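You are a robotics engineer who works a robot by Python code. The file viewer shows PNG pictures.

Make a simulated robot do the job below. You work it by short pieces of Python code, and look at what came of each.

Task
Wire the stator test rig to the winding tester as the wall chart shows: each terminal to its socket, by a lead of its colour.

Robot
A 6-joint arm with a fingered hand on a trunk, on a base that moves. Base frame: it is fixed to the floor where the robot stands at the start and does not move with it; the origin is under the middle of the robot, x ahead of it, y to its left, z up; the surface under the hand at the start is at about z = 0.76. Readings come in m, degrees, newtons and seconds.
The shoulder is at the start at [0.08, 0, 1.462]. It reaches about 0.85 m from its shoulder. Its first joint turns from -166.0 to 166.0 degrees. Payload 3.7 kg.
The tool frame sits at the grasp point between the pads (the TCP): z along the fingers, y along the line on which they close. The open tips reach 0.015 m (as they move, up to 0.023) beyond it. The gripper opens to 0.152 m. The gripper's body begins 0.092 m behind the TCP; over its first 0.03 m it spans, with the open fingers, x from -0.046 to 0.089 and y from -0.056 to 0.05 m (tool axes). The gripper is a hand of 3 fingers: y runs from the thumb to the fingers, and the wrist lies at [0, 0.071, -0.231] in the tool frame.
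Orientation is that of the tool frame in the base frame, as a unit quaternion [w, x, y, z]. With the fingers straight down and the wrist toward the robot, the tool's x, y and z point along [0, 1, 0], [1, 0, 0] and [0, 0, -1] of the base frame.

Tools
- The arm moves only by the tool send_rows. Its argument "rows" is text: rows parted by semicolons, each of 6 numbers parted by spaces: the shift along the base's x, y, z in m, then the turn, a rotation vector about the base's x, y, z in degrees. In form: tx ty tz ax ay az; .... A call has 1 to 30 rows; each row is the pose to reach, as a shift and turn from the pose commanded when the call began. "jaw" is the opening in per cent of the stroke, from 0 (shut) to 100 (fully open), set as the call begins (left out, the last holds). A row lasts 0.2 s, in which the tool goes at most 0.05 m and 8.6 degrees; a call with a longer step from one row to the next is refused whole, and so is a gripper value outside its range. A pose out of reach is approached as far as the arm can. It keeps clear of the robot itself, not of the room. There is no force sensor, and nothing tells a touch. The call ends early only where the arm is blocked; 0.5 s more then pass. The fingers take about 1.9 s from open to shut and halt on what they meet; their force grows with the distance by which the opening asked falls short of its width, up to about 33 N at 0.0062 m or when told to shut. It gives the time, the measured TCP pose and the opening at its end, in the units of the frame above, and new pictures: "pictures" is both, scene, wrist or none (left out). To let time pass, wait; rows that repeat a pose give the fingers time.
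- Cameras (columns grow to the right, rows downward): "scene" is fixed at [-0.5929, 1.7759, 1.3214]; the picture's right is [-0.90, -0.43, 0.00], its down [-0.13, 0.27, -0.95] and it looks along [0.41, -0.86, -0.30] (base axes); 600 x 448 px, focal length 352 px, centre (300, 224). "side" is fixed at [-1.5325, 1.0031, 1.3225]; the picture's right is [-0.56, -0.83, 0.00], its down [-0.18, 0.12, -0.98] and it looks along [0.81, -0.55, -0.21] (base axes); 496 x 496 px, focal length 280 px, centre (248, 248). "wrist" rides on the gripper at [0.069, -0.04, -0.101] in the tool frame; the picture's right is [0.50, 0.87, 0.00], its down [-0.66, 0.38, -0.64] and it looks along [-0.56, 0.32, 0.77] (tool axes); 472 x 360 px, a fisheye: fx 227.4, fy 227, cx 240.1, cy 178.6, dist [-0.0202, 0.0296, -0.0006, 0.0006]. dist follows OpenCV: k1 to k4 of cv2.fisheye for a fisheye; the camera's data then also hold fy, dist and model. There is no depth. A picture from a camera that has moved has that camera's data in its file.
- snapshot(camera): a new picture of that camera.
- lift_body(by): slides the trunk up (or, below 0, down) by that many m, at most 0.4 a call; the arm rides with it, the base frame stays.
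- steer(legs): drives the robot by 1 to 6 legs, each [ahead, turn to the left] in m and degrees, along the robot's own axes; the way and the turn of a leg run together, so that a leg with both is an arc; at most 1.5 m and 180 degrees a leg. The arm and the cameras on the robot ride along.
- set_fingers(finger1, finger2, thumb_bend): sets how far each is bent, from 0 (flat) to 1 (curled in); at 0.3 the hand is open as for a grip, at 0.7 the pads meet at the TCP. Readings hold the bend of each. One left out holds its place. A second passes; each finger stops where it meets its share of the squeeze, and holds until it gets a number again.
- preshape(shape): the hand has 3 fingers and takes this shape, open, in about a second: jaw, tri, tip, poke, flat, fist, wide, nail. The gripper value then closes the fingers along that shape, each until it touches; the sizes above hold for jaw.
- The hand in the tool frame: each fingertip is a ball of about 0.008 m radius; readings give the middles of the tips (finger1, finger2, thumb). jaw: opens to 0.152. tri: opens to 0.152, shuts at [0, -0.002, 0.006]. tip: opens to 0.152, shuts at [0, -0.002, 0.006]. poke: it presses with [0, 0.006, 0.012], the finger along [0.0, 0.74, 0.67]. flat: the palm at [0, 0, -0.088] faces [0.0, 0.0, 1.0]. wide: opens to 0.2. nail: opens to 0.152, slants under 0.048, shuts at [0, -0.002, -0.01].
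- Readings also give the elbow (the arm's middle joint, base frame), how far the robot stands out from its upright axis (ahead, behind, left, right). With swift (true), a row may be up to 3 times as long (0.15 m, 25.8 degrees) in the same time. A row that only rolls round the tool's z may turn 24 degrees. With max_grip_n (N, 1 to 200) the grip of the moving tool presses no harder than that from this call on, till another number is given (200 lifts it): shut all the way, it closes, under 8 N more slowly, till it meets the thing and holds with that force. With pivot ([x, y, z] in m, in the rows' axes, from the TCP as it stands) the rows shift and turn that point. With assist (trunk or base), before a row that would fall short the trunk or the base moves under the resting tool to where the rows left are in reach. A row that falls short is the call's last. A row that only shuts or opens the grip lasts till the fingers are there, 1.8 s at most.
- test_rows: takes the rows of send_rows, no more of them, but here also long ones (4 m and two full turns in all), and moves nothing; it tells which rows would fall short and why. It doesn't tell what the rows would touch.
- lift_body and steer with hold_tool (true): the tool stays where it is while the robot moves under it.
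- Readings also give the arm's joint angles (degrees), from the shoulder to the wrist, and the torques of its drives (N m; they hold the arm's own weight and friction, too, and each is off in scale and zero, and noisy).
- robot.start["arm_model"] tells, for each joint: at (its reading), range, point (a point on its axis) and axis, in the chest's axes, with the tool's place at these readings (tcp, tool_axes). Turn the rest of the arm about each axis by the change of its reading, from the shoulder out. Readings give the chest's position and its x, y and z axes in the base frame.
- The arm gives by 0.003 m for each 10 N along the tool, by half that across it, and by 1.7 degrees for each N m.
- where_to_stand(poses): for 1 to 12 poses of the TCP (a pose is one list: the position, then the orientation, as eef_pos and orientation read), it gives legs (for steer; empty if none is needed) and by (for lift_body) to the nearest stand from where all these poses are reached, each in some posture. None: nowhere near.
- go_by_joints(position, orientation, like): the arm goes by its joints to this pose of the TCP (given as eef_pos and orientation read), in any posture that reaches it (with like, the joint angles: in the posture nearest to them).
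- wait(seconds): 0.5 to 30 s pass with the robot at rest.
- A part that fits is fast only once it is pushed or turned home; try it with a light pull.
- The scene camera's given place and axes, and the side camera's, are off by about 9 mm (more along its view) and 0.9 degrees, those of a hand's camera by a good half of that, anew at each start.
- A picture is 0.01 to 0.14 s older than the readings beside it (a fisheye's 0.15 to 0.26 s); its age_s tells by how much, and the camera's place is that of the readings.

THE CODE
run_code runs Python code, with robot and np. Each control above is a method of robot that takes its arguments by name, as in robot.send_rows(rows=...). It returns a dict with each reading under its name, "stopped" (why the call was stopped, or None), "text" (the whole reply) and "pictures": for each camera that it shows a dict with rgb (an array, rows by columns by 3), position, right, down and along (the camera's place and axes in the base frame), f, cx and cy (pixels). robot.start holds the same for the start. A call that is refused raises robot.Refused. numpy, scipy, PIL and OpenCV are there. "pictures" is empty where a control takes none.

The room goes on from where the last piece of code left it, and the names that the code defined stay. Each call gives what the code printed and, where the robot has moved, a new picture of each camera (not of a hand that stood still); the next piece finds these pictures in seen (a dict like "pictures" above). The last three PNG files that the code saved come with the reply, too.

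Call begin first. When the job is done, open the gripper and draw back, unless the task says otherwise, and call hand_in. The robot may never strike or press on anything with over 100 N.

Request:
begin()

```text
The code runs in /workdir/runs/start0.
t: 0.0
eef_pos: [0.5499, 0.1113, 0.9808]
orientation: [0.0, 0.708, 0.707, 0.001]
gripper_width: 0.1516
shape: jaw
bend: [0.3, 0.3, 0.3]
fingertips: [[0.0734, 0.042, 0.0063], [-0.0733, 0.0424, 0.0058], [0.0003, -0.0837, 0.0058]]
joint angles: [-11.7, 57.5, 0.0, 18.4, 8.3, -115.2, 12.5]
joint torques: [1.32, 16.46, -0.66, 3.79, 0.02, -0.69, 0.19]
elbow: [0.38, 0.062, 1.3065]
trunk travel left (down, up): [-0.822, 0.018]
robot x, y, heading: [0.002, -0.0013, -0.1]
stands out: [0.677, 0.268, 0.304, 0.304]
chest position: [-0.0006, -0.0004, 1.4622]
chest axes: [[1.0, 0.0001, -0.0001], [-0.0001, 1.0, -0.0004], [0.0001, 0.0004, 1.0]]
at 0 s; pictures: scene, wrist, side
```

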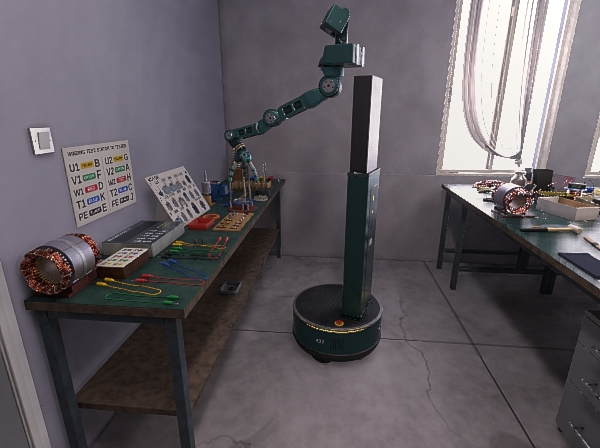

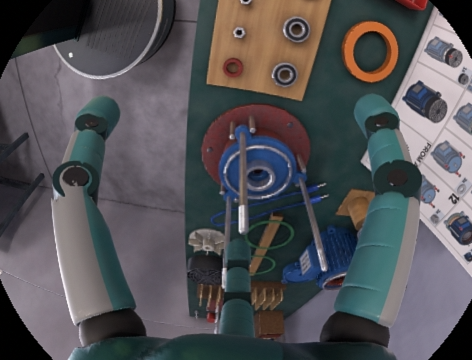

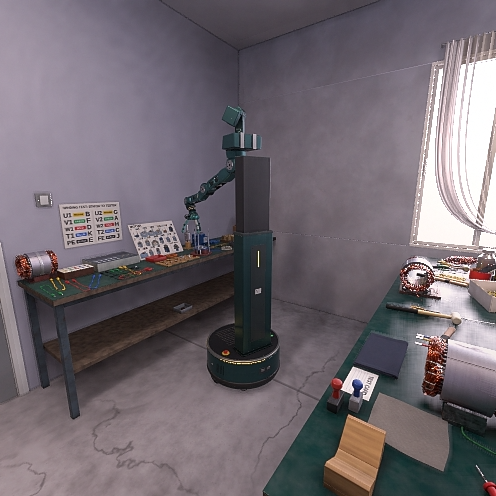

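```python
from PIL import Image
import cv2, json
s=robot.start
print({k:v for k,v in s.items() if k not in('pictures','text')})
for k,p in s['pictures'].items():
    print(k,{a:b for a,b in p.items() if a!='rgb'})
def crop(p,box,sc,name):
    im=Image.fromarray(p['rgb'] if isinstance(p,dict) else p).crop(box)
    im=im.resize((int(im.width*sc),int(im.height*sc)),Image.LANCZOS); im.save(name)
crop(s['pictures']['scene'],(10,130,290,330),4.5,'a.png')
crop(s['pictures']['side'],(10,180,240,320),5,'b.png')
```

```text
{'stopped': None, 't': 0.0, 'eef_pos': [0.5499, 0.1113, 0.9808], 'orientation': [0.0, 0.708, 0.707, 0.001], 'gripper_width': 0.1516, 'shape': 'jaw', 'bend': [0.3, 0.3, 0.3], 'fingertips': [[0.0734, 0.042, 0.0063], [-0.0733, 0.0424, 0.0058], [0.0003, -0.0837, 0.0058]], 'joint angles': [-11.7, 57.5, 0.0, 18.4, 8.3, -115.2, 12.5], 'joint torques': [1.32, 16.46, -0.66, 3.79, 0.02, -0.69, 0.19], 'elbow': [0.38, 0.062, 1.3065], 'trunk travel left (down, up)': [-0.822, 0.018], 'robot x, y, heading': [0.002, -0.0013, -0.1], 'stands out': [0.677, 0.268, 0.304, 0.304], 'chest position': [-0.0006, -0.0004, 1.4622], 'chest axes': [[1.0, 0.0001, -0.0001], [-0.0001, 1.0, -0.0004], [0.0001, 0.0004, 1.0]], 'arm_model': {'at': [-11.66, 57.52, 0.0, 18.45, 8.26, -115.16, 12.47], 'range': [[-164.0, 164.0], [-66.0, 124.0], [0.0, 0.0], [2.0, 147.0], [-164.0, 164.0], [-115.0, 55.0], [-172.0, 172.0]], 'point': [[0.0798, -0.0005, 0.0983], [0.0798, -0.0005, 0.0001], [0.1644, 0.017, -0.0549], [0.3802, 0.0616, -0.1536], [0.4515, 0.0763, -0.2079], [0.6206, 0.1112, -0.251], [0.5756, 0.1112, -0.3046]], 'axis': [[0.0001, 0.0004, -1.0], [0.2021, -0.9794, -0.0003], [0.0, 0.0, 0.0], [0.2021, -0.9794, -0.0003], [0.9502, 0.1962, -0.2422], [0.1659, -0.9762, -0.1398], [-0.6428, 0.0004, -0.766]], 'slides':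 [False, False, False, False, False, False, False], 'tcp': [0.5498, 0.1114, -0.4815], 'tool_axes': [[-0.0005, 1.0, 0.001], [1.0, 0.0005, -0.0001], [-0.0001, 0.001, -1.0]]}}
scene {'position': array([-0.5929,  1.7759,  1.3214]), 'right': array([-0.9022, -0.4314,  0.    ]), 'down': array([-0.1293,  0.2703, -0.9541]), 'along': array([ 0.4115, -0.8607, -0.2996]), 'f': 351.7, 'cx': 300.0, 'cy': 224.0, 'age_s': 0.028}
wrist {'position': array([0.5088, 0.1823, 1.0804]), 'right': array([ 8.66e-01,  5.00e-01, -3.00e-04]), 'down': array([ 0.3831, -0.6631,  0.6432]), 'along': array([ 0.3213, -0.5571, -0.7658]), 'f': 227.4, 'cx': 240.1, 'cy': 178.6, 'fy': 227.0, 'dist': array([-0.0202,  0.0296, -0.0006,  0.0006]), 'model': 'fisheye', 'age_s': 0.187}
side {'position': array([-1.5325,  1.0031,  1.3225]), 'right': array([-0.5583, -0.8296,  0.    ]), 'down': array([-0.1774,  0.1194, -0.9769]), 'along': array([ 0.8104, -0.5454, -0.2138]), 'f': 280.0, 'cx': 248.0, 'cy': 248.0, 'age_s': 0.022}
at 0 s; pictures: a.png, b.png
```

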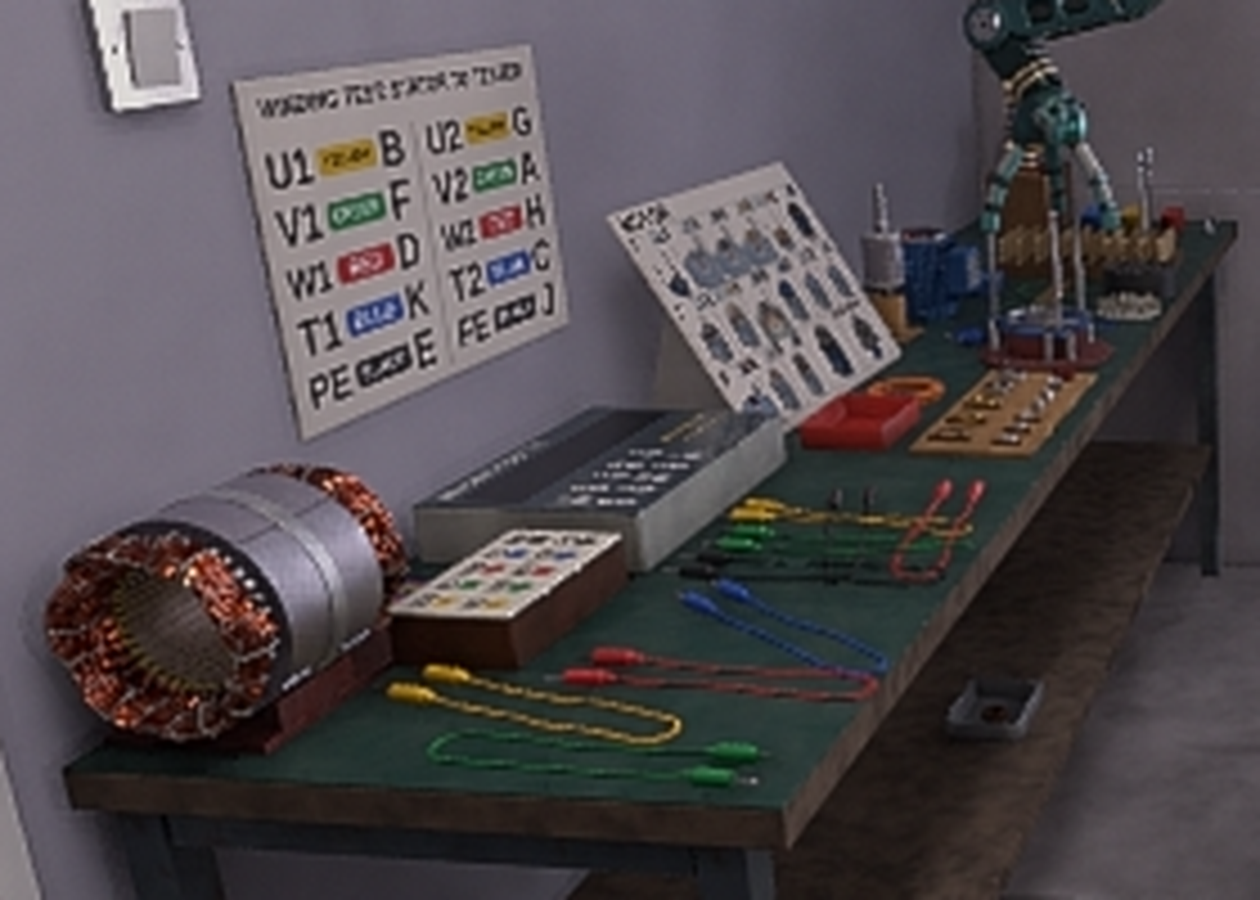

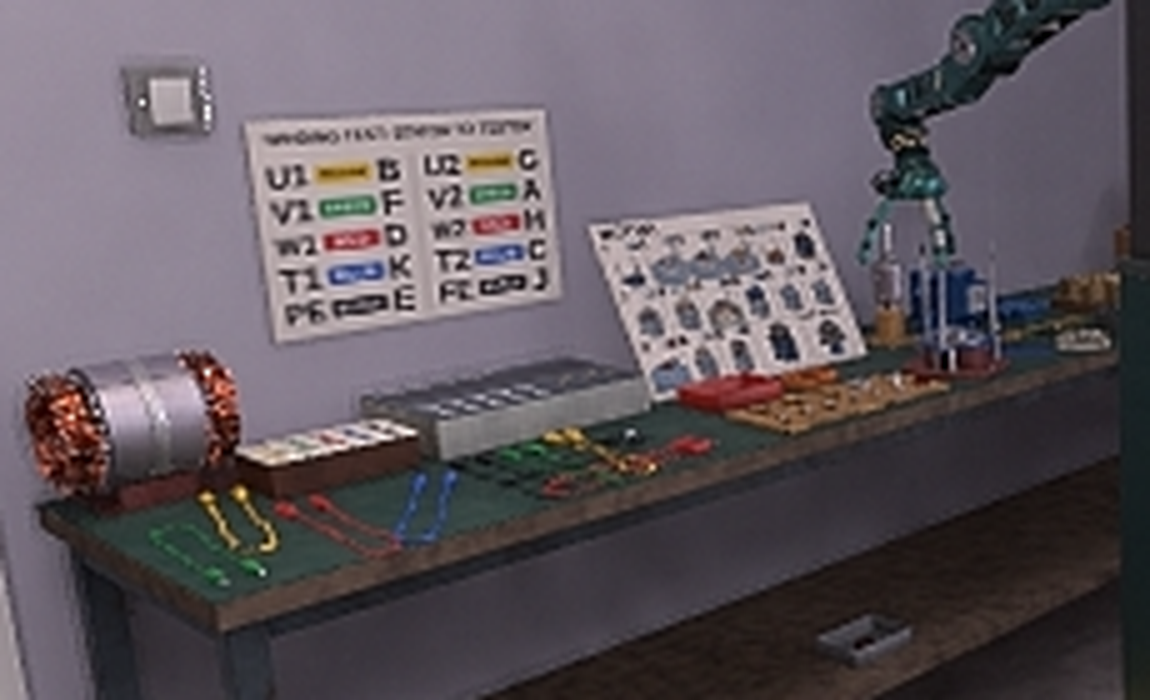

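```python
from scipy.spatial.transform import Rotation as Rot
def ray(p,u,v):
    if p.get('model')=='fisheye':
        K=np.array([[p['f'],0,p['cx']],[0,p['fy'],p['cy']],[0,0,1.]])
        x=(u-p['cx'])/p['f']; y=(v-p['cy'])/p['fy']
        td=np.hypot(x,y); k=p['dist']; th=td
        for i in range(20):
            th=td/(1+k[0]*th**2+k[1]*th**4+k[2]*th**6+k[3]*th**8)
        s_=np.sin(th)/max(td,1e-9)
        d=np.array([x*s_,y*s_,np.cos(th)])
    else:
        d=np.array([(u-p['cx'])/p['f'],(v-p['cy'])/p['f'],1.]); d/=np.linalg.norm(d)
    return d[0]*np.array(p['right'])+d[1]*np.array(p['down'])+d[2]*np.array(p['along'])
def onz(p,u,v,z=0.76):
    d=ray(p,u,v); o=np.array(p['position']); return o+d*(z-o[2])/d[2]
def proj(p,X):
    X=np.asarray(X,float); d=X-np.array(p['position'])
    x=d@np.array(p['right']); y=d@np.array(p['down']); z=d@np.array(p['along'])
    if p.get('model')=='fisheye':
        r=np.hypot(x,y); th=np.arctan2(r,z); k=p['dist']
        td=th*(1+k[0]*th**2+k[1]*th**4+k[2]*th**6+k[3]*th**8)
        s_=td/np.maximum(r,1e-9)
        return np.stack([p['cx']+p['f']*x*s_,p['cy']+p['fy']*y*s_],-1)
    return np.stack([p['cx']+p['f']*x/z,p['cy']+p['f']*y/z],-1)
sc=s['pictures']['scene']
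for n,(u,v) in dict(frontleft=(785,812),backleft=(65,770),frontright=(1235,225),green=(720,770),yel=(420,690),red=(600,670),blue=(710,600),blk=(700,565),red2=(960,495),tester_fl=(640,570),tester_fr=(785,460),box_fl=(520,665),box_fr=(625,580),puller=(1045,360)).items():
    print(n,onz(sc,10+u/4.5,130+v/4.5).round(3))
w=s['pictures']['wrist']
for n,(u,v) in dict(blue1=(322,187),blue2=(322,198),bend=(212,218),puller=(257,160),edge=(198,20),edge2=(187,230)).items(): print(n,onz(w,u,v).round(3))
crop(w,(150,80,400,340),4,'a.png')
```

```text
frontleft [0.118 1.09  0.76 ]
backleft [0.61  1.265 0.76 ]
frontright [ 0.864 -0.951  0.76 ]
green [0.198 1.068 0.76 ]
yel [0.497 1.076 0.76 ]
red [0.4   0.992 0.76 ]
blue [0.424 0.853 0.76 ]
blk [0.493 0.797 0.76 ]
red2 [0.393 0.541 0.76 ]
tester_fl [0.533 0.83  0.76 ]
tester_fr [0.636 0.533 0.76 ]
box_fl [0.465 1.013 0.76 ]
box_fr [0.527 0.852 0.76 ]
puller [0.619 0.058 0.76 ]
blue1 [0.796 0.012 0.76 ]
blue2 [ 0.818 -0.011  0.76 ]
bend [ 0.646 -0.18   0.76 ]
puller [0.647 0.    0.76 ]
edge [0.459 0.157 0.76 ]
edge2 [ 0.614 -0.253  0.76 ]
at 0 s; pictures: a.png
```

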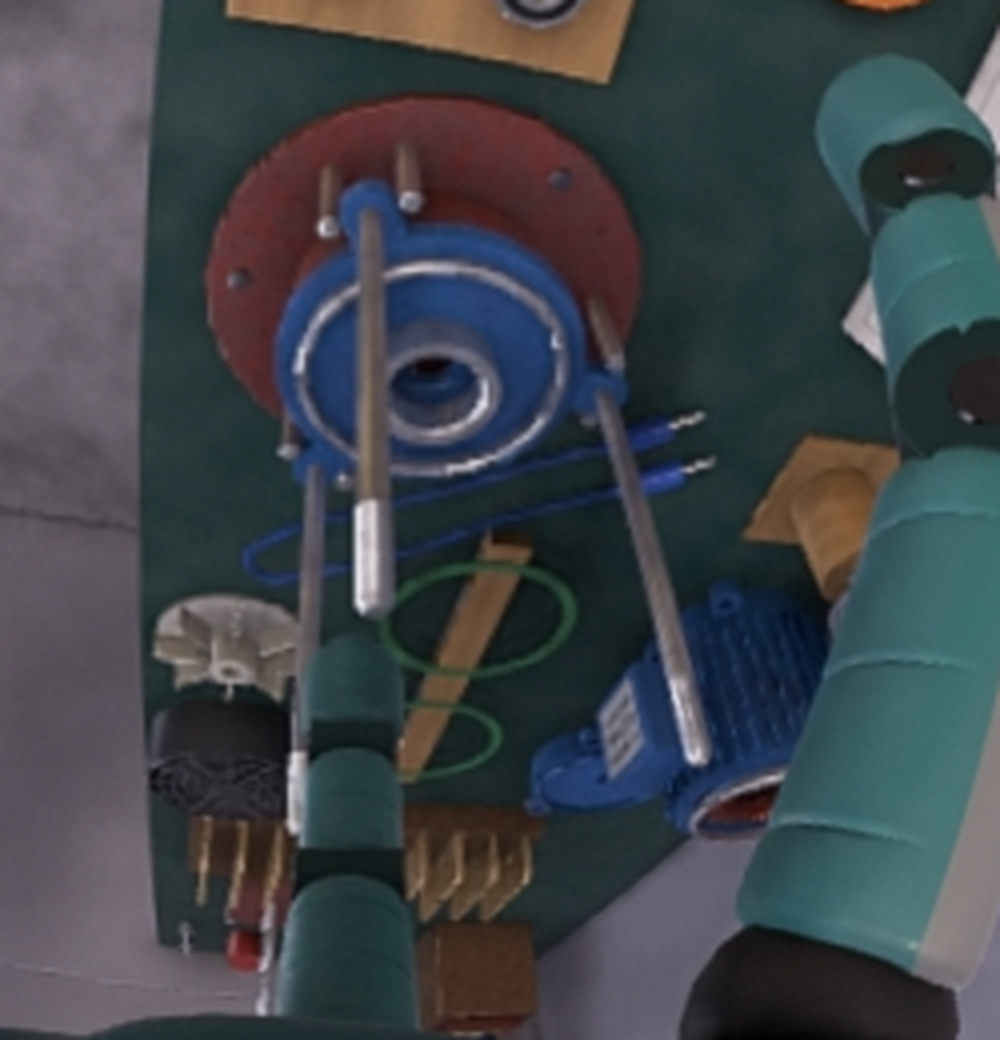

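```python
import time
def q2R(q): return Rot.from_quat([q[1],q[2],q[3],q[0]]).as_matrix()
def R2q(R):
    q=Rot.from_matrix(R).as_quat(); return [float(q[3]),float(q[0]),float(q[1]),float(q[2])]
class S: pass
st=S(); st.r=s; st.p=np.array(s['eef_pos']); st.R=q2R(s['orientation'])
def upd(r,reset=False):
    st.r=r
    if reset: st.p=np.array(r['eef_pos']); st.R=q2R(r['orientation'])
    return r
def show(r=None):
    r=r or st.r
    print({k:r.get(k) for k in ['t','stopped','eef_pos','orientation','gripper_width','bend','joint angles','robot x, y, heading']})
def mkrows(wps,step=0.03,astep=6.,p0=None,R0=None):
    p0=st.p if p0 is None else p0; R0=st.R if R0 is None else R0
    out=[]; p,R=p0,R0
    for (p1,R1) in wps:
        p1=np.asarray(p1,float); rv=Rot.from_matrix(R1@R.T).as_rotvec()
        n=max(1,int(np.ceil(max(np.linalg.norm(p1-p)/step,np.degrees(np.linalg.norm(rv))/astep)-1e-9)))
        for i in range(1,n+1):
            out.append((p+(p1-p)*i/n,Rot.from_rotvec(rv*i/n).as_matrix()@R))
        p,R=p1,R1
    return out
def fmt(poses,p0,R0):
    return '; '.join(' '.join('%.5f'%x for x in list(p-p0)+list(np.degrees(Rot.from_matrix(R@R0.T).as_rotvec()))) for p,R in poses)
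def send(poses,**kw):
    r=None
    for i in range(0,len(poses),30):
        ch=poses[i:i+30]
        r=robot.send_rows(rows=fmt(ch,st.p,st.R),**kw); st.r=r
        st.p,st.R=ch[-1]
        if r['stopped']:
            print('STOPPED',r['stopped']); print(r['text']); upd(r,True); break
    return r
def move(p=None,R=None,step=0.03,astep=6.,**kw):
    return send(mkrows([(st.p if p is None else p, st.R if R is None else R)],step,astep),**kw)
AM=s['arm_model']
def fk(q,full=False):
    Rr=np.eye(3); t=np.zeros(3); pts=[];axs=[]
    for j in range(7):
        a=np.array(AM['axis'][j]); pt=np.array(AM['point'][j])
        pts.append(Rr@pt+t); axs.append(Rr@a)
        if j==2: continue
        Rj=Rot.from_rotvec(a/np.linalg.norm(a)*np.radians(q[j]-AM['at'][j])).as_matrix()
        t=Rr@(pt-Rj@pt)+t; Rr=Rr@Rj
    p=Rr@np.array(AM['tcp'])+t; R=Rr@np.array(AM['tool_axes']).T
    return (p,R,pts,axs) if full else (p,R)
for q in ([0,0,0,0,0,0,0],[0,0,0,90,0,0,0]):
    p,R,pts,axs=fk(q,True); print(p.round(3),R.round(2),np.round(pts,3),np.round(axs,2))
print(robot.test_rows(rows='0 0 0.12 0 0 0')['text'])
```

```text
[ 0.174 -0.    -0.825] [[ 0.    0.77  0.64]
 [ 1.   -0.    0.  ]
 [ 0.    0.64 -0.77]] [[ 0.08  -0.     0.098]
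 [ 0.08  -0.     0.   ]
 [ 0.08  -0.    -0.102]
 [ 0.115 -0.    -0.341]
 [ 0.08  -0.    -0.425]
 [ 0.08  -0.    -0.603]
 [ 0.08  -0.    -0.673]] [[ 0.  0. -1.]
 [-0. -1. -0.]
 [ 0.  0.  0.]
 [-0. -1. -0.]
 [ 0.  0. -1.]
 [-0. -1. -0.]
 [ 0.  0. -1.]]
[ 0.599 -0.    -0.282] [[ 0.   -0.64  0.77]
 [ 1.   -0.   -0.  ]
 [ 0.    0.77  0.64]] [[ 0.08  -0.     0.098]
 [ 0.08  -0.     0.   ]
 [ 0.08  -0.    -0.102]
 [ 0.115 -0.    -0.341]
 [ 0.199 -0.    -0.376]
 [ 0.377 -0.    -0.376]
 [ 0.447 -0.    -0.376]] [[ 0.  0. -1.]
 [-0. -1. -0.]
 [ 0.  0.  0.]
 [-0. -1. -0.]
 [ 1.  0.  0.]
 [ 0. -1. -0.]
 [ 1. -0.  0.]]
would fall short: row 1 (row 1: joint 3 at its end (1 is at the shoulder); short by 0.11 m and 0.0 degrees; no clear posture reaches the last pose from here; with assist the robot looks for a place from which the rows are in reach)
fingertips at the last pose, as now bent (base frame): [[0.592, 0.185, 1.094], [0.592, 0.039, 1.094], [0.466, 0.112, 1.094]]
at 0 s; pictures: scene, wrist, side
```

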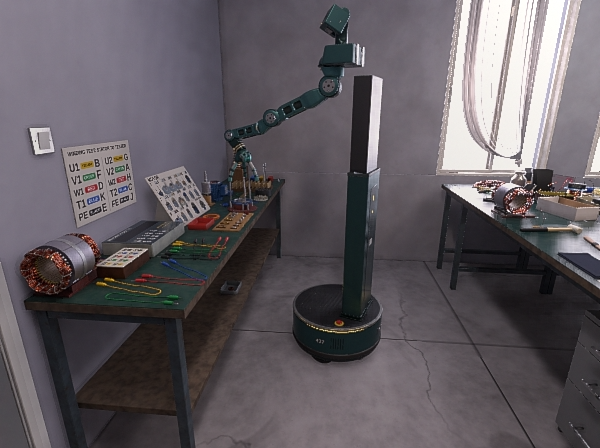

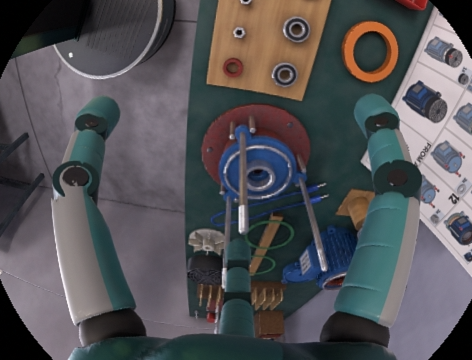

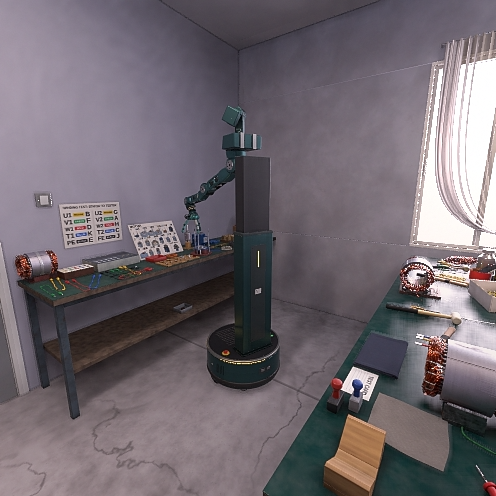

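```python
def Rx(a): return Rot.from_euler('x',a,degrees=True).as_matrix()
def Ry(a): return Rot.from_euler('y',a,degrees=True).as_matrix()
def Rz(a): return Rot.from_euler('z',a,degrees=True).as_matrix()
p0_,R0_,pts0,_=fk([0]*7,True)
U_,_,Vt_=np.linalg.svd(R0_); R0_=U_@Vt_
SH=np.array([0.0798,-0.0005,0.0]); EL=pts0[3]; WR=pts0[5]
WT=R0_.T@(WR-p0_); print(WT)
L1=np.hypot(*(EL-SH)[[0,2]]); L2=np.hypot(*(WR-EL)[[0,2]])
a1=np.arctan2((EL-SH)[0],-(EL-SH)[2]); a2=np.arctan2((WR-EL)[0],-(WR-EL)[2])
LIM=np.array(AM['range'])
def ik_chest(p,R):
    W=p+R@WT-SH; sols=[]
    r=np.hypot(W[0],W[1]); d=np.linalg.norm(W)
    c=(d*d-L1*L1-L2*L2)/(2*L1*L2)
    if abs(c)>1: return []
    q1=-np.degrees(np.arctan2(W[1],W[0]))
    e=np.arccos(c); ph=np.arctan2(r,-W[2])
    A=ph-np.arctan2(L2*np.sin(e),L1+L2*np.cos(e))
    q2=np.degrees(A-a1); q4=np.degrees(e+a1-a2)
    M=(Rz(-q1)@Ry(-(q2+q4))).T@R@R0_.T
    # M=Rz(-q5)Ry(-q6)Rz(-q7)
    b=np.degrees(np.arccos(np.clip(M[2,2],-1,1))); a=np.degrees(np.arctan2(M[1,2],M[0,2])); c_=np.degrees(np.arctan2(M[2,1],-M[2,0]))
    wrap=lambda x:(x+180)%360-180
    for (A_,B_,C_) in((a,b,c_),(a+180,-b,c_+180)):
        sols.append(np.array([q1,q2,0,q4,wrap(-A_),-B_,wrap(-C_)]))
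    return sols
def margin(q):
    m=np.minimum(q-LIM[:,0],LIM[:,1]-q); m[2]=999; return m.min()
def chest(r=None):
    r=r or st.r
    return np.array(r['chest position']),np.array(r['chest axes']).T
def ik(p,R,ch=None):
    cp,cR=ch or chest()
    return ik_chest(cR.T@(np.asarray(p)-cp),cR.T@R)
print(np.round(ik(st.p,st.R),1))
print(np.round(ik(st.p+[0.03,0,0.13],Ry(-30)@st.R),1))
ps=mkrows([(st.p+[0.0,0,0.03],Ry(-8)@st.R),(st.p+[0.03,0,0.14],Ry(-35)@st.R)])
for p,R in ps: print(np.round(ik(p,R)[0],1))
print(robot.test_rows(rows=fmt(ps,st.p,st.R))['text'])
```

```text
[-8.99460062e-06  7.07812385e-02 -2.30503540e-01]
[[ -11.7   58.3    0.    16.9    8.3 -114.2   12.4]
 [ -11.7   58.3    0.    16.9 -171.7  114.2 -167.6]]
[[ -14.1   37.     0.    91.4    3.7 -137.9   16.6]
 [ -14.1   37.     0.    91.4 -176.3  137.9 -163.4]]
[ -12.    47.1    0.    45.2    9.  -127.2   15.2]
[ -12.4   42.6    0.    58.1    8.9 -131.6   16.5]
[ -12.8   39.8    0.    69.     8.1 -134.4   17.2]
[ -13.2   37.8    0.    77.8    7.  -136.    17.4]
[ -13.7   36.4    0.    85.3    5.5 -136.8   17.3]
[ -14.2   35.4    0.    91.7    3.9 -137.    16.8]
[ -14.7   34.6    0.    97.4    2.  -136.7   16.1]
would fall short: row 1, 2, 3, 4, 5, 6, 7 (row 1: joint 5 at its end (1 is at the shoulder); short by 0.015 m and 4.0 degrees; no clear posture reaches the last pose from here; it does with the tool turned by [17.0, -21.0, 12.0] degrees about the base axes; with assist the robot looks for a place from which the rows are in reach)
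fingertips at the last pose, as now bent (base frame): [[0.618, 0.185, 1.139], [0.618, 0.039, 1.139], [0.515, 0.112, 1.067]]
at 0 s; pictures: scene, wrist, side
```

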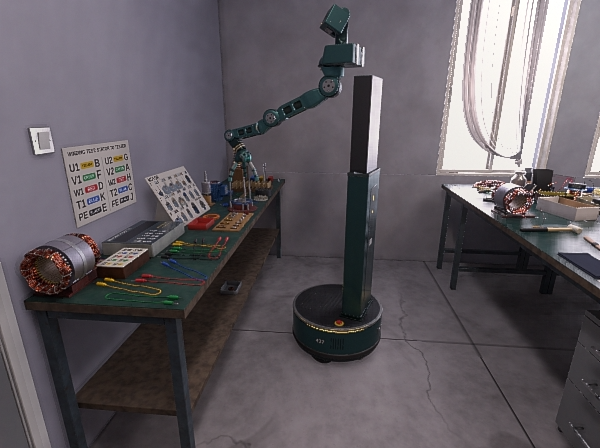

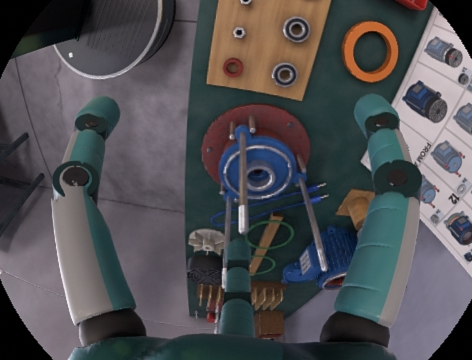

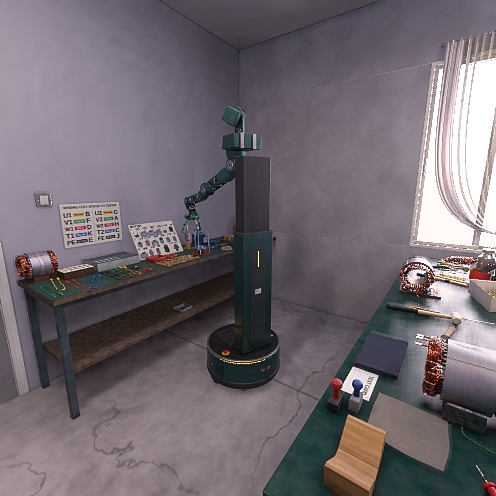

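```python
def fkw(q,ch=None):
    cp,cR=ch or chest(); p,R=fk(q); U,_,Vt=np.linalg.svd(R); return cp+cR@p,cR@U@Vt
def jrows(q0,q1,step=0.035,astep=7.):
    q0=np.array(q0,float); q1=np.array(q1,float)
    for n in range(1,200):
        ps=[fkw(q0+(q1-q0)*i/n) for i in range(n+1)]
        if all(np.linalg.norm(ps[i+1][0]-ps[i][0])<step and np.degrees(Rot.from_matrix(ps[i+1][1]@ps[i][1].T).magnitude())<astep for i in range(n)): break
    return ps[1:]
def curq():
    q=np.array(st.r['joint angles']); sols=ik(st.p,st.R)
    if not sols: return q
    return min(sols,key=lambda x:np.abs(x-q).sum())
def jmove(q1,**kw):
    return send(jrows(curq(),q1,kw.pop('step',0.035),kw.pop('astep',7.)),**kw)
r=robot.lift_body(by=0.015); upd(r,True); show()
q=curq(); q1=q.copy(); q1[1]+=14; q1[5]+=4
print(fkw(q1))
r=jmove(q1); show()
```

```text
{'t': 0.9, 'stopped': None, 'eef_pos': [0.5503, 0.1116, 0.9948], 'orientation': [0.0, 0.708, 0.707, 0.001], 'gripper_width': 0.1516, 'bend': [0.3, 0.3, 0.3], 'joint angles': [-11.7, 57.6, 0.0, 18.4, 8.3, -115.2, 12.5], 'robot x, y, heading': [0.002, -0.0013, -0.1]}
(array([0.66671646, 0.13544764, 1.12585653]), array([[ 0.00121236,  0.95267849,  0.30397738],
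       [ 0.99795141, -0.02059658,  0.06057048],
       [ 0.0639651 ,  0.30328121, -0.95075181]]))
{'t': 2.6, 'stopped': None, 'eef_pos': [0.6656, 0.1351, 1.126], 'orientation': [0.088, 0.701, 0.696, 0.13], 'gripper_width': 0.1516, 'bend': [0.3, 0.3, 0.3], 'joint angles': [-11.7, 70.1, 0.0, 22.0, 8.1, -113.2, 12.7], 'robot x, y, heading': [0.002, -0.0013, -0.1]}
at 3 s; pictures: scene, wrist, side
```

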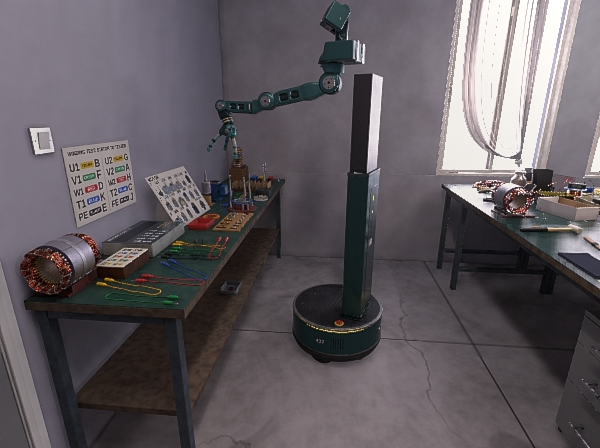

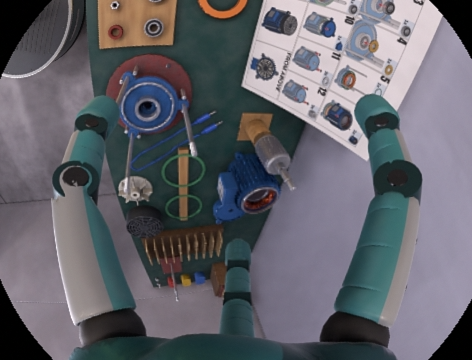

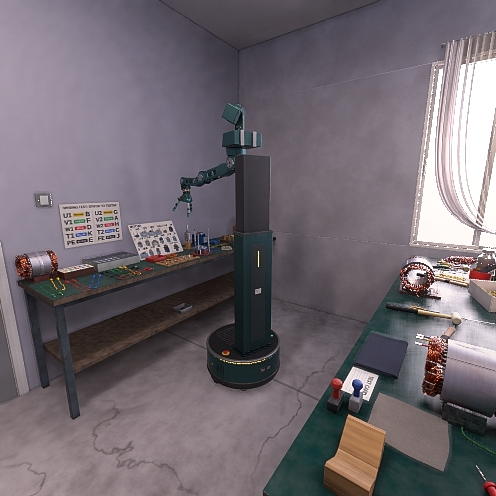

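```python
HD=20.0; B=Rz(HD)
def b2w(u,v=None,z=None):
    X=np.array([u,v,z],float) if v is not None else np.asarray(u,float)
    return X@B.T
def w2b(X): return np.asarray(X,float)@B
CP=np.array([0.069,-0.04,-0.101]); 
w=s['pictures']['wrist']; Rt=q2R(s['orientation'])
CR=Rt.T@np.array([w['right'],w['down'],w['along']]).T; print(CR.T.round(4),Rt.T@(w['position']-s['eef_pos']))
r=jmove([0,55,0,45,0,-105,0]); show()
r=robot.steer(legs=[[0,110],[0.62,0],[0,-90]]); upd(r,True); show()
```

```text
[[ 0.5012  0.8653  0.0022]
 [-0.6616  0.3849 -0.6436]
 [-0.5577  0.321   0.7655]] [ 0.07108268 -0.04105966 -0.09955765]
{'t': 4.2, 'stopped': None, 'eef_pos': [0.7186, 0.0012, 1.0911], 'orientation': [0.211, 0.673, 0.676, 0.211], 'gripper_width': 0.1516, 'bend': [0.3, 0.3, 0.3], 'joint angles': [-0.1, 55.6, 0.0, 43.8, -0.1, -104.7, -0.2], 'robot x, y, heading': [0.002, -0.0013, -0.1]}
{'t': 16.2, 'stopped': None, 'eef_pos': [0.4664, 0.823, 1.0902], 'orientation': [0.17, 0.544, 0.784, 0.245], 'gripper_width': 0.1516, 'bend': [0.3, 0.3, 0.3], 'joint angles': [-0.2, 55.8, 0.0, 43.5, 0.0, -104.6, -0.1], 'robot x, y, heading': [-0.2109, 0.5715, 20.3]}
at 16 s; pictures: scene, wrist, side
```

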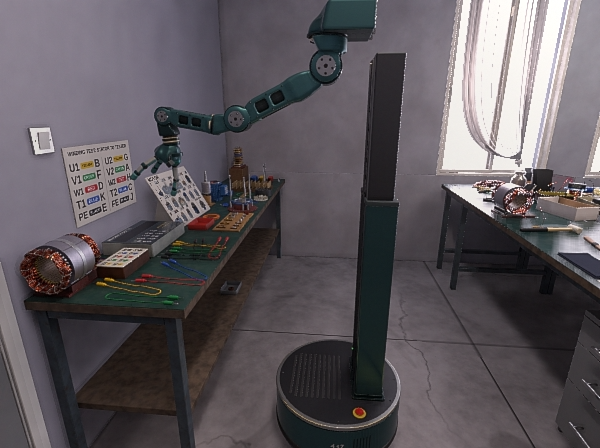

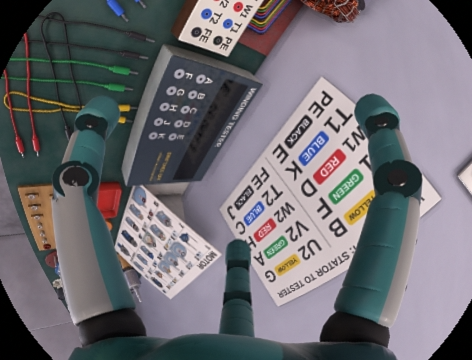

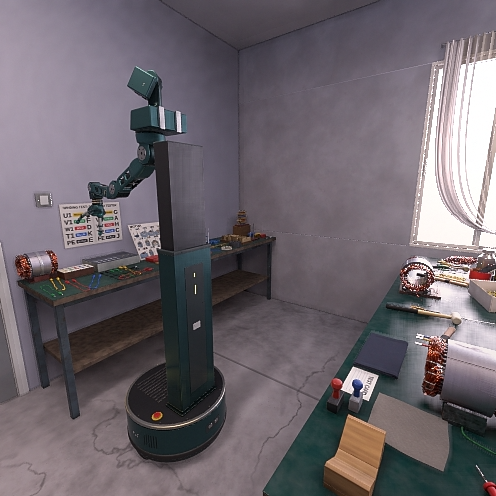

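```python
CP=Rt.T@(w['position']-s['eef_pos'])
U_,_,Vt_=np.linalg.svd(CR); CR=U_@Vt_
w1=seen['wrist']; print(q2R(st.r['orientation']).T@(w1['position']-st.r['eef_pos']))
im=Image.fromarray(w1['rgb']).rotate(135,expand=True,resample=Image.BICUBIC); im=im.resize((im.width*2,im.height*2),Image.LANCZOS); im.save('a.png')
def campose(cpos_b,roll,look=(0,0,-1)):
    a=b2w(look); a/=np.linalg.norm(a)
    r0=b2w([np.cos(np.radians(roll-90)),np.sin(np.radians(roll-90)),0]); r0=r0-a*(r0@a); r0/=np.linalg.norm(r0)
    C=np.array([r0,np.cross(a,r0),a]).T
    R=C@CR.T; return b2w(cpos_b)-R@CP,R
print(w2b(chest()[0]))
for roll in range(-180,180,20):
    p,R=campose([0.68,0.62,1.1],roll); so=ik(p,R)
    print(roll,w2b(p).round(2),[(np.round(q).astype(int).tolist(),round(margin(q))) for q in so if margin(q)>-10])
```

```text
[ 0.07151299 -0.03832805 -0.09965622]
[0.00178592 0.60954951 1.4763    ]
-180 [0.68 0.62 0.97] []
-160 [0.68 0.62 0.97] []
-140 [0.68 0.62 0.97] []
-120 [0.68 0.62 0.97] []
-100 [0.68 0.62 0.97] []
-80 [0.68 0.62 0.97] []
-60 [0.68 0.62 0.97] [([-16, 37, 0, 39, -72, -38, -132], 37), ([-16, 37, 0, 39, 108, 38, 48], 17)]
-40 [0.68 0.62 0.97] [([-10, 25, 0, 61, -35, -22, -179], -7), ([-10, 25, 0, 61, 145, 22, 1], 19)]
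-20 [0.68 0.62 0.97] [([-2, 21, 0, 67, 35, -25, 105], 65), ([-2, 21, 0, 67, -145, 25, -75], 19)]
0 [0.68 0.62 0.97] [([7, 24, 0, 63, 62, -46, 70], 61), ([7, 24, 0, 63, -118, 46, -110], 9)]
20 [0.68 0.62 0.97] [([13, 34, 0, 45, 70, -67, 49], 43)]
40 [0.68 0.62 0.97] []
60 [0.68 0.62 0.97] []
80 [0.68 0.62 0.97] []
100 [0.68 0.62 0.97] []
120 [0.68 0.62 0.97] []
140 [0.68 0.62 0.97] []
160 [0.68 0.62 0.97] []
at 16 s; pictures: a.png
```

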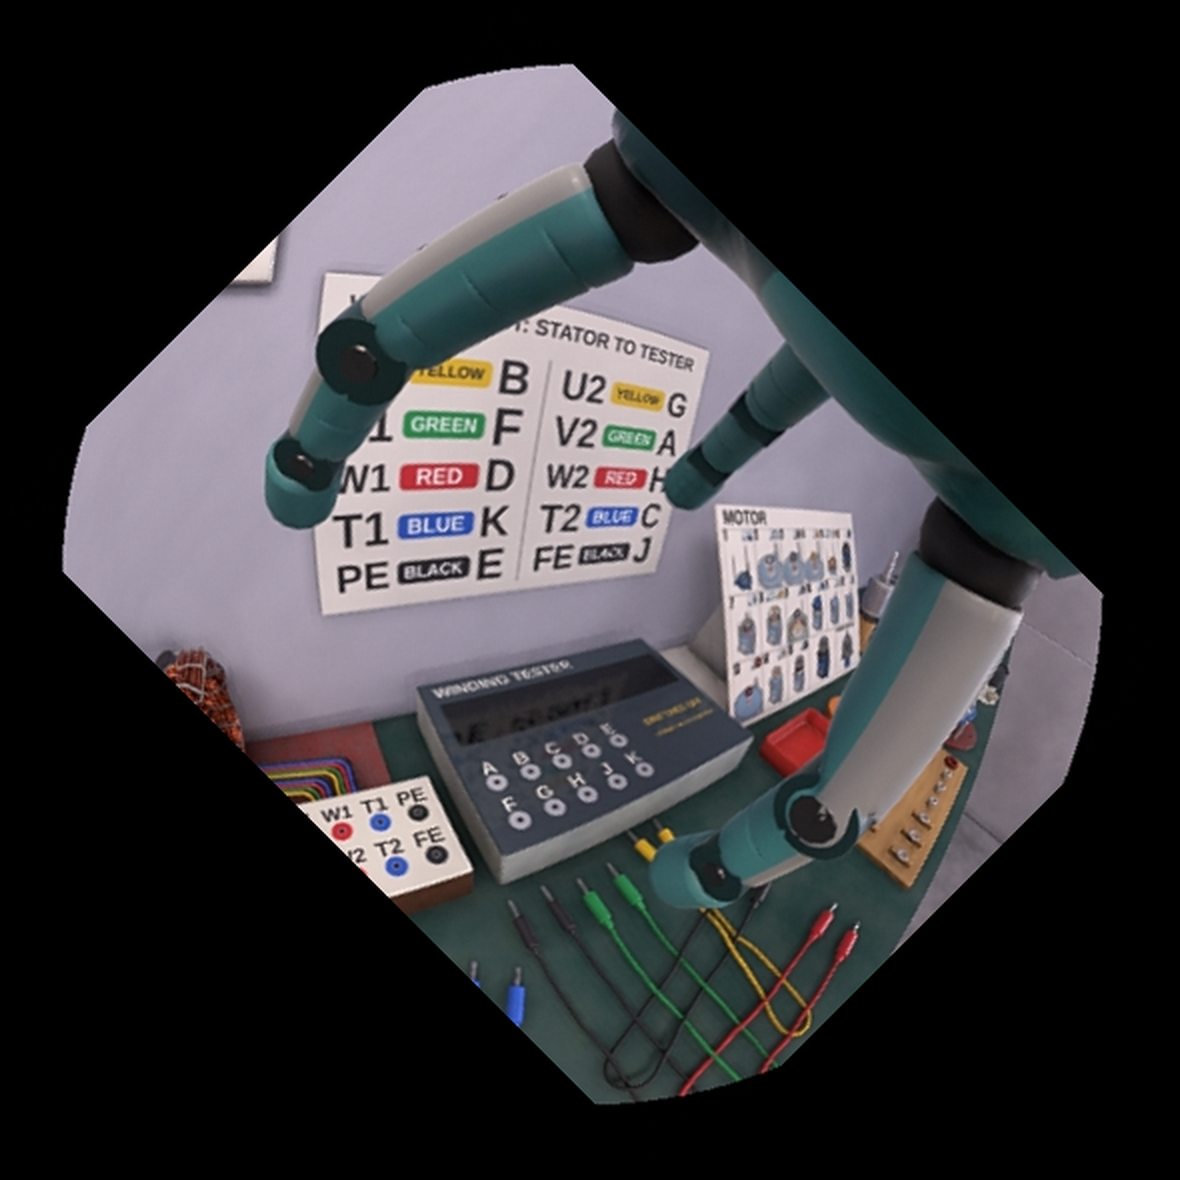

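```python
views=[]
def snap(tag=None,keep=True,settle=0.0):
    r=robot.wait(seconds=0.5); st.r=r
    r2=robot.snapshot(camera='wrist'); p=r2['pictures']['wrist']
    rr=r2 if 'eef_pos' in r2 else r
    p=dict(p); p['tp']=np.array(rr['eef_pos']); p['tR']=q2R(rr['orientation']); p['cp']=st.p.copy(); p['cR']=st.R.copy(); p['q']=rr['joint angles']; p['tag']=tag; p['tips']=rr['fingertips']; p['w']=rr['gripper_width']
    if keep: views.append(p)
    return p
def best(p,R,ch=None):
    so=[q for q in ik(p,R,ch) if margin(q)>0]
    if not so: return None
    q0=np.array(st.r['joint angles'])
    return min(so,key=lambda q:np.abs(q-q0).max())
p,R=campose([0.62,0.62,1.12],-5); q=best(p,R); print(q)
print([w2b(x[0]).round(2).tolist() for x in jrows(curq(),q)])
r=jmove(q); show()
r=robot.steer(legs=[[0.12,0]]); upd(r,True); show()
v=snap('ov0'); print(v.keys(), w2b(v['position']))
crop(v,(0,0,472,360),2.5,'a.png')
```

```text
[  5.69041695  10.57626136   0.          86.47534333  50.22060827
 -46.91379224  87.39069842]
[[0.72, 0.61, 1.08], [0.73, 0.61, 1.07], [0.73, 0.61, 1.07], [0.73, 0.61, 1.06], [0.73, 0.61, 1.05], [0.73, 0.61, 1.05], [0.73, 0.61, 1.04], [0.72, 0.61, 1.04], [0.72, 0.61, 1.03], [0.71, 0.61, 1.03], [0.71, 0.61, 1.02], [0.7, 0.61, 1.02], [0.69, 0.61, 1.01], [0.69, 0.61, 1.01], [0.68, 0.61, 1.0], [0.67, 0.61, 1.0], [0.66, 0.61, 1.0], [0.65, 0.61, 0.99], [0.64, 0.61, 0.99], [0.63, 0.62, 0.99], [0.62, 0.62, 0.99]]
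{'t': 20.8, 'stopped': None, 'eef_pos': [0.3716, 0.7958, 0.9915], 'orientation': [-0.131, 0.931, -0.122, 0.317], 'gripper_width': 0.1516, 'bend': [0.3, 0.3, 0.3], 'joint angles': [5.8, 10.7, 0.0, 86.6, 50.2, -47.1, 87.3], 'robot x, y, heading': [-0.2109, 0.5715, 20.3]}
{'t': 22.1, 'stopped': None, 'eef_pos': [0.4819, 0.8359, 0.9926], 'orientation': [-0.131, 0.931, -0.123, 0.318], 'gripper_width': 0.1516, 'bend': [0.3, 0.3, 0.3], 'joint angles': [5.8, 10.6, 0.0, 86.7, 50.2, -47.1, 87.4], 'robot x, y, heading': [-0.0966, 0.6177, 20.1]}
dict_keys(['position', 'right', 'down', 'along', 'f', 'cx', 'cy', 'fy', 'dist', 'model', 'age_s', 'rgb', 'tp', 'tR', 'cp', 'cR', 'q', 'tag', 'tips', 'w']) [0.73703312 0.62331002 1.1199    ]
at 23 s; pictures: scene, wrist, side, a.png
```

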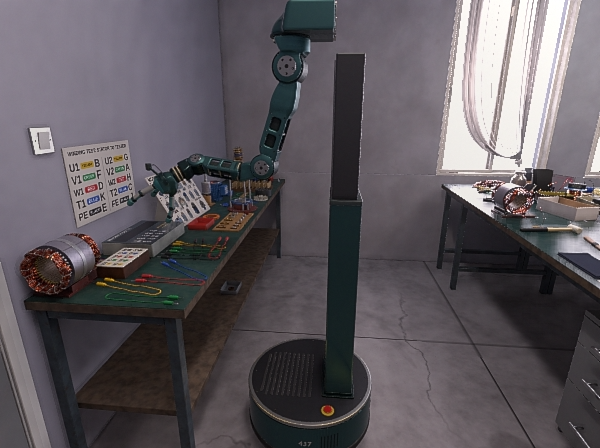

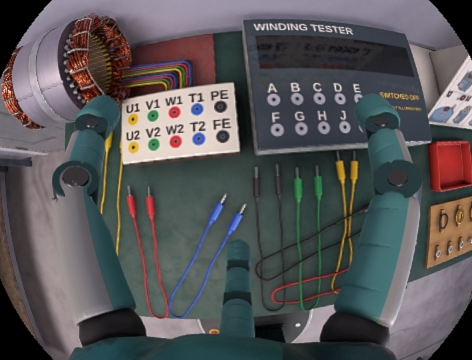

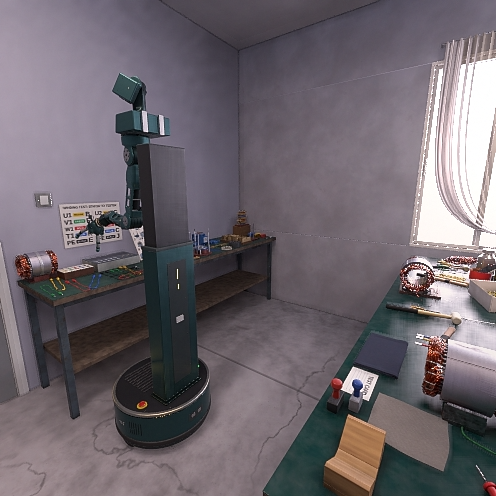

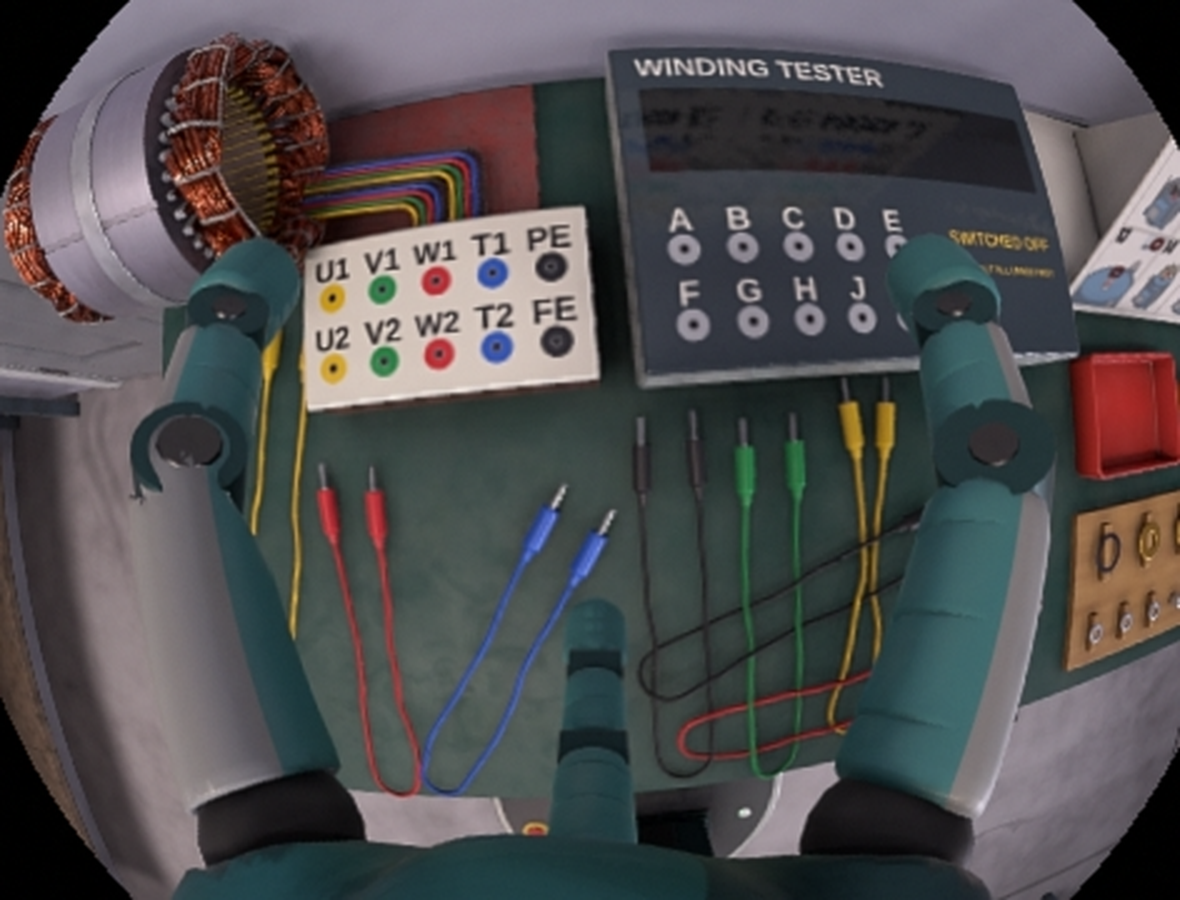

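```python
def goto(p,R,**kw):
    q=best(p,R)
    if q is None: print('no ik'); return None
    ps=jrows(curq(),q,kw.pop('step',0.035),kw.pop('astep',7.))
    if len(ps): ps[-1]=(np.asarray(p,float),R)
    return send(ps,**kw)
plan=[([0.64,0.85,1.09],5,(0,0,-1)),([0.76,0.72,1.07],15,(0,0,-1)),([0.80,0.58,1.06],-10,(0,0,-1)),([0.78,0.45,1.06],-25,(0,0,-1)),([0.62,0.42,1.06],-20,(0,0,-1)),([0.64,0.6,1.06],-5,(0.45,0,-1))]
for c,ro,lk in plan:
    p,R=campose(c,ro,lk); print(np.round(best(p,R)))
def sheet(ims,cols,name,sc=1.):
    ims=[np.asarray(i['rgb'] if isinstance(i,dict) else i) for i in ims]
    h,w_=ims[0].shape[:2]; rows=-(-len(ims)//cols); o=np.zeros((rows*h,cols*w_,3),np.uint8)
    for k,i in enumerate(ims): o[k//cols*h:k//cols*h+h,k%cols*w_:k%cols*w_+w_]=i
    Image.fromarray(o).resize((int(o.shape[1]*sc),int(o.shape[0]*sc)),Image.LANCZOS).save(name)
for c,ro,lk in plan:
    p,R=campose(c,ro,lk); r=goto(p,R); v=snap(); print(((v['tp']-v['cp'])*1000).round(1),np.degrees(Rot.from_matrix(v['tR']@v['cR'].T).as_rotvec()).round(2),((v['tR'].T@(v['position']-v['tp']))*1000).round(1))
sheet(views[1:3],1,'a.png',2.2); sheet(views[3:5],1,'b.png',2.2); sheet(views[5:7],1,'c.png',2.2)
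```

```text
[-31.   3.   0.  89.  22. -27. 119.]
[ -1.  21.   0.  60.  68. -51.  60.]
[  8.  25.   0.  51.  70. -34.  61.]
[ 20.  25.   0.  52.  69. -31.  64.]
[ 39.   1.   0.  86.  65. -57.  64.]
[ 12.   1.   0.  68. 110. -45.  12.]
[ 2.3  2.1 -1.8] [-0.15  0.25 -0.  ] [  68.4  -39.7 -101.1]
[ 3.  -0.4 -1.8] [0.03 0.4  0.09] [  69.   -41.3 -100.5]
[ 2.4  0.8 -1.3] [0.07 0.33 0.21] [  67.3  -40.2 -102.3]
[ 0.9  1.7 -0.7] [ 0.14  0.15 -0.  ] [  70.5  -41.2 -100.7]
[ 2.7  0.8 -1. ] [ 0.03 -0.15 -0.12] [  68.   -40.  -100.5]
[ 2.   0.9 -1.5] [-0.09  0.04  0.12] [  67.9  -42.2 -101.1]
at 36 s; pictures: scene, wrist, side, a.png, b.png, c.png
```

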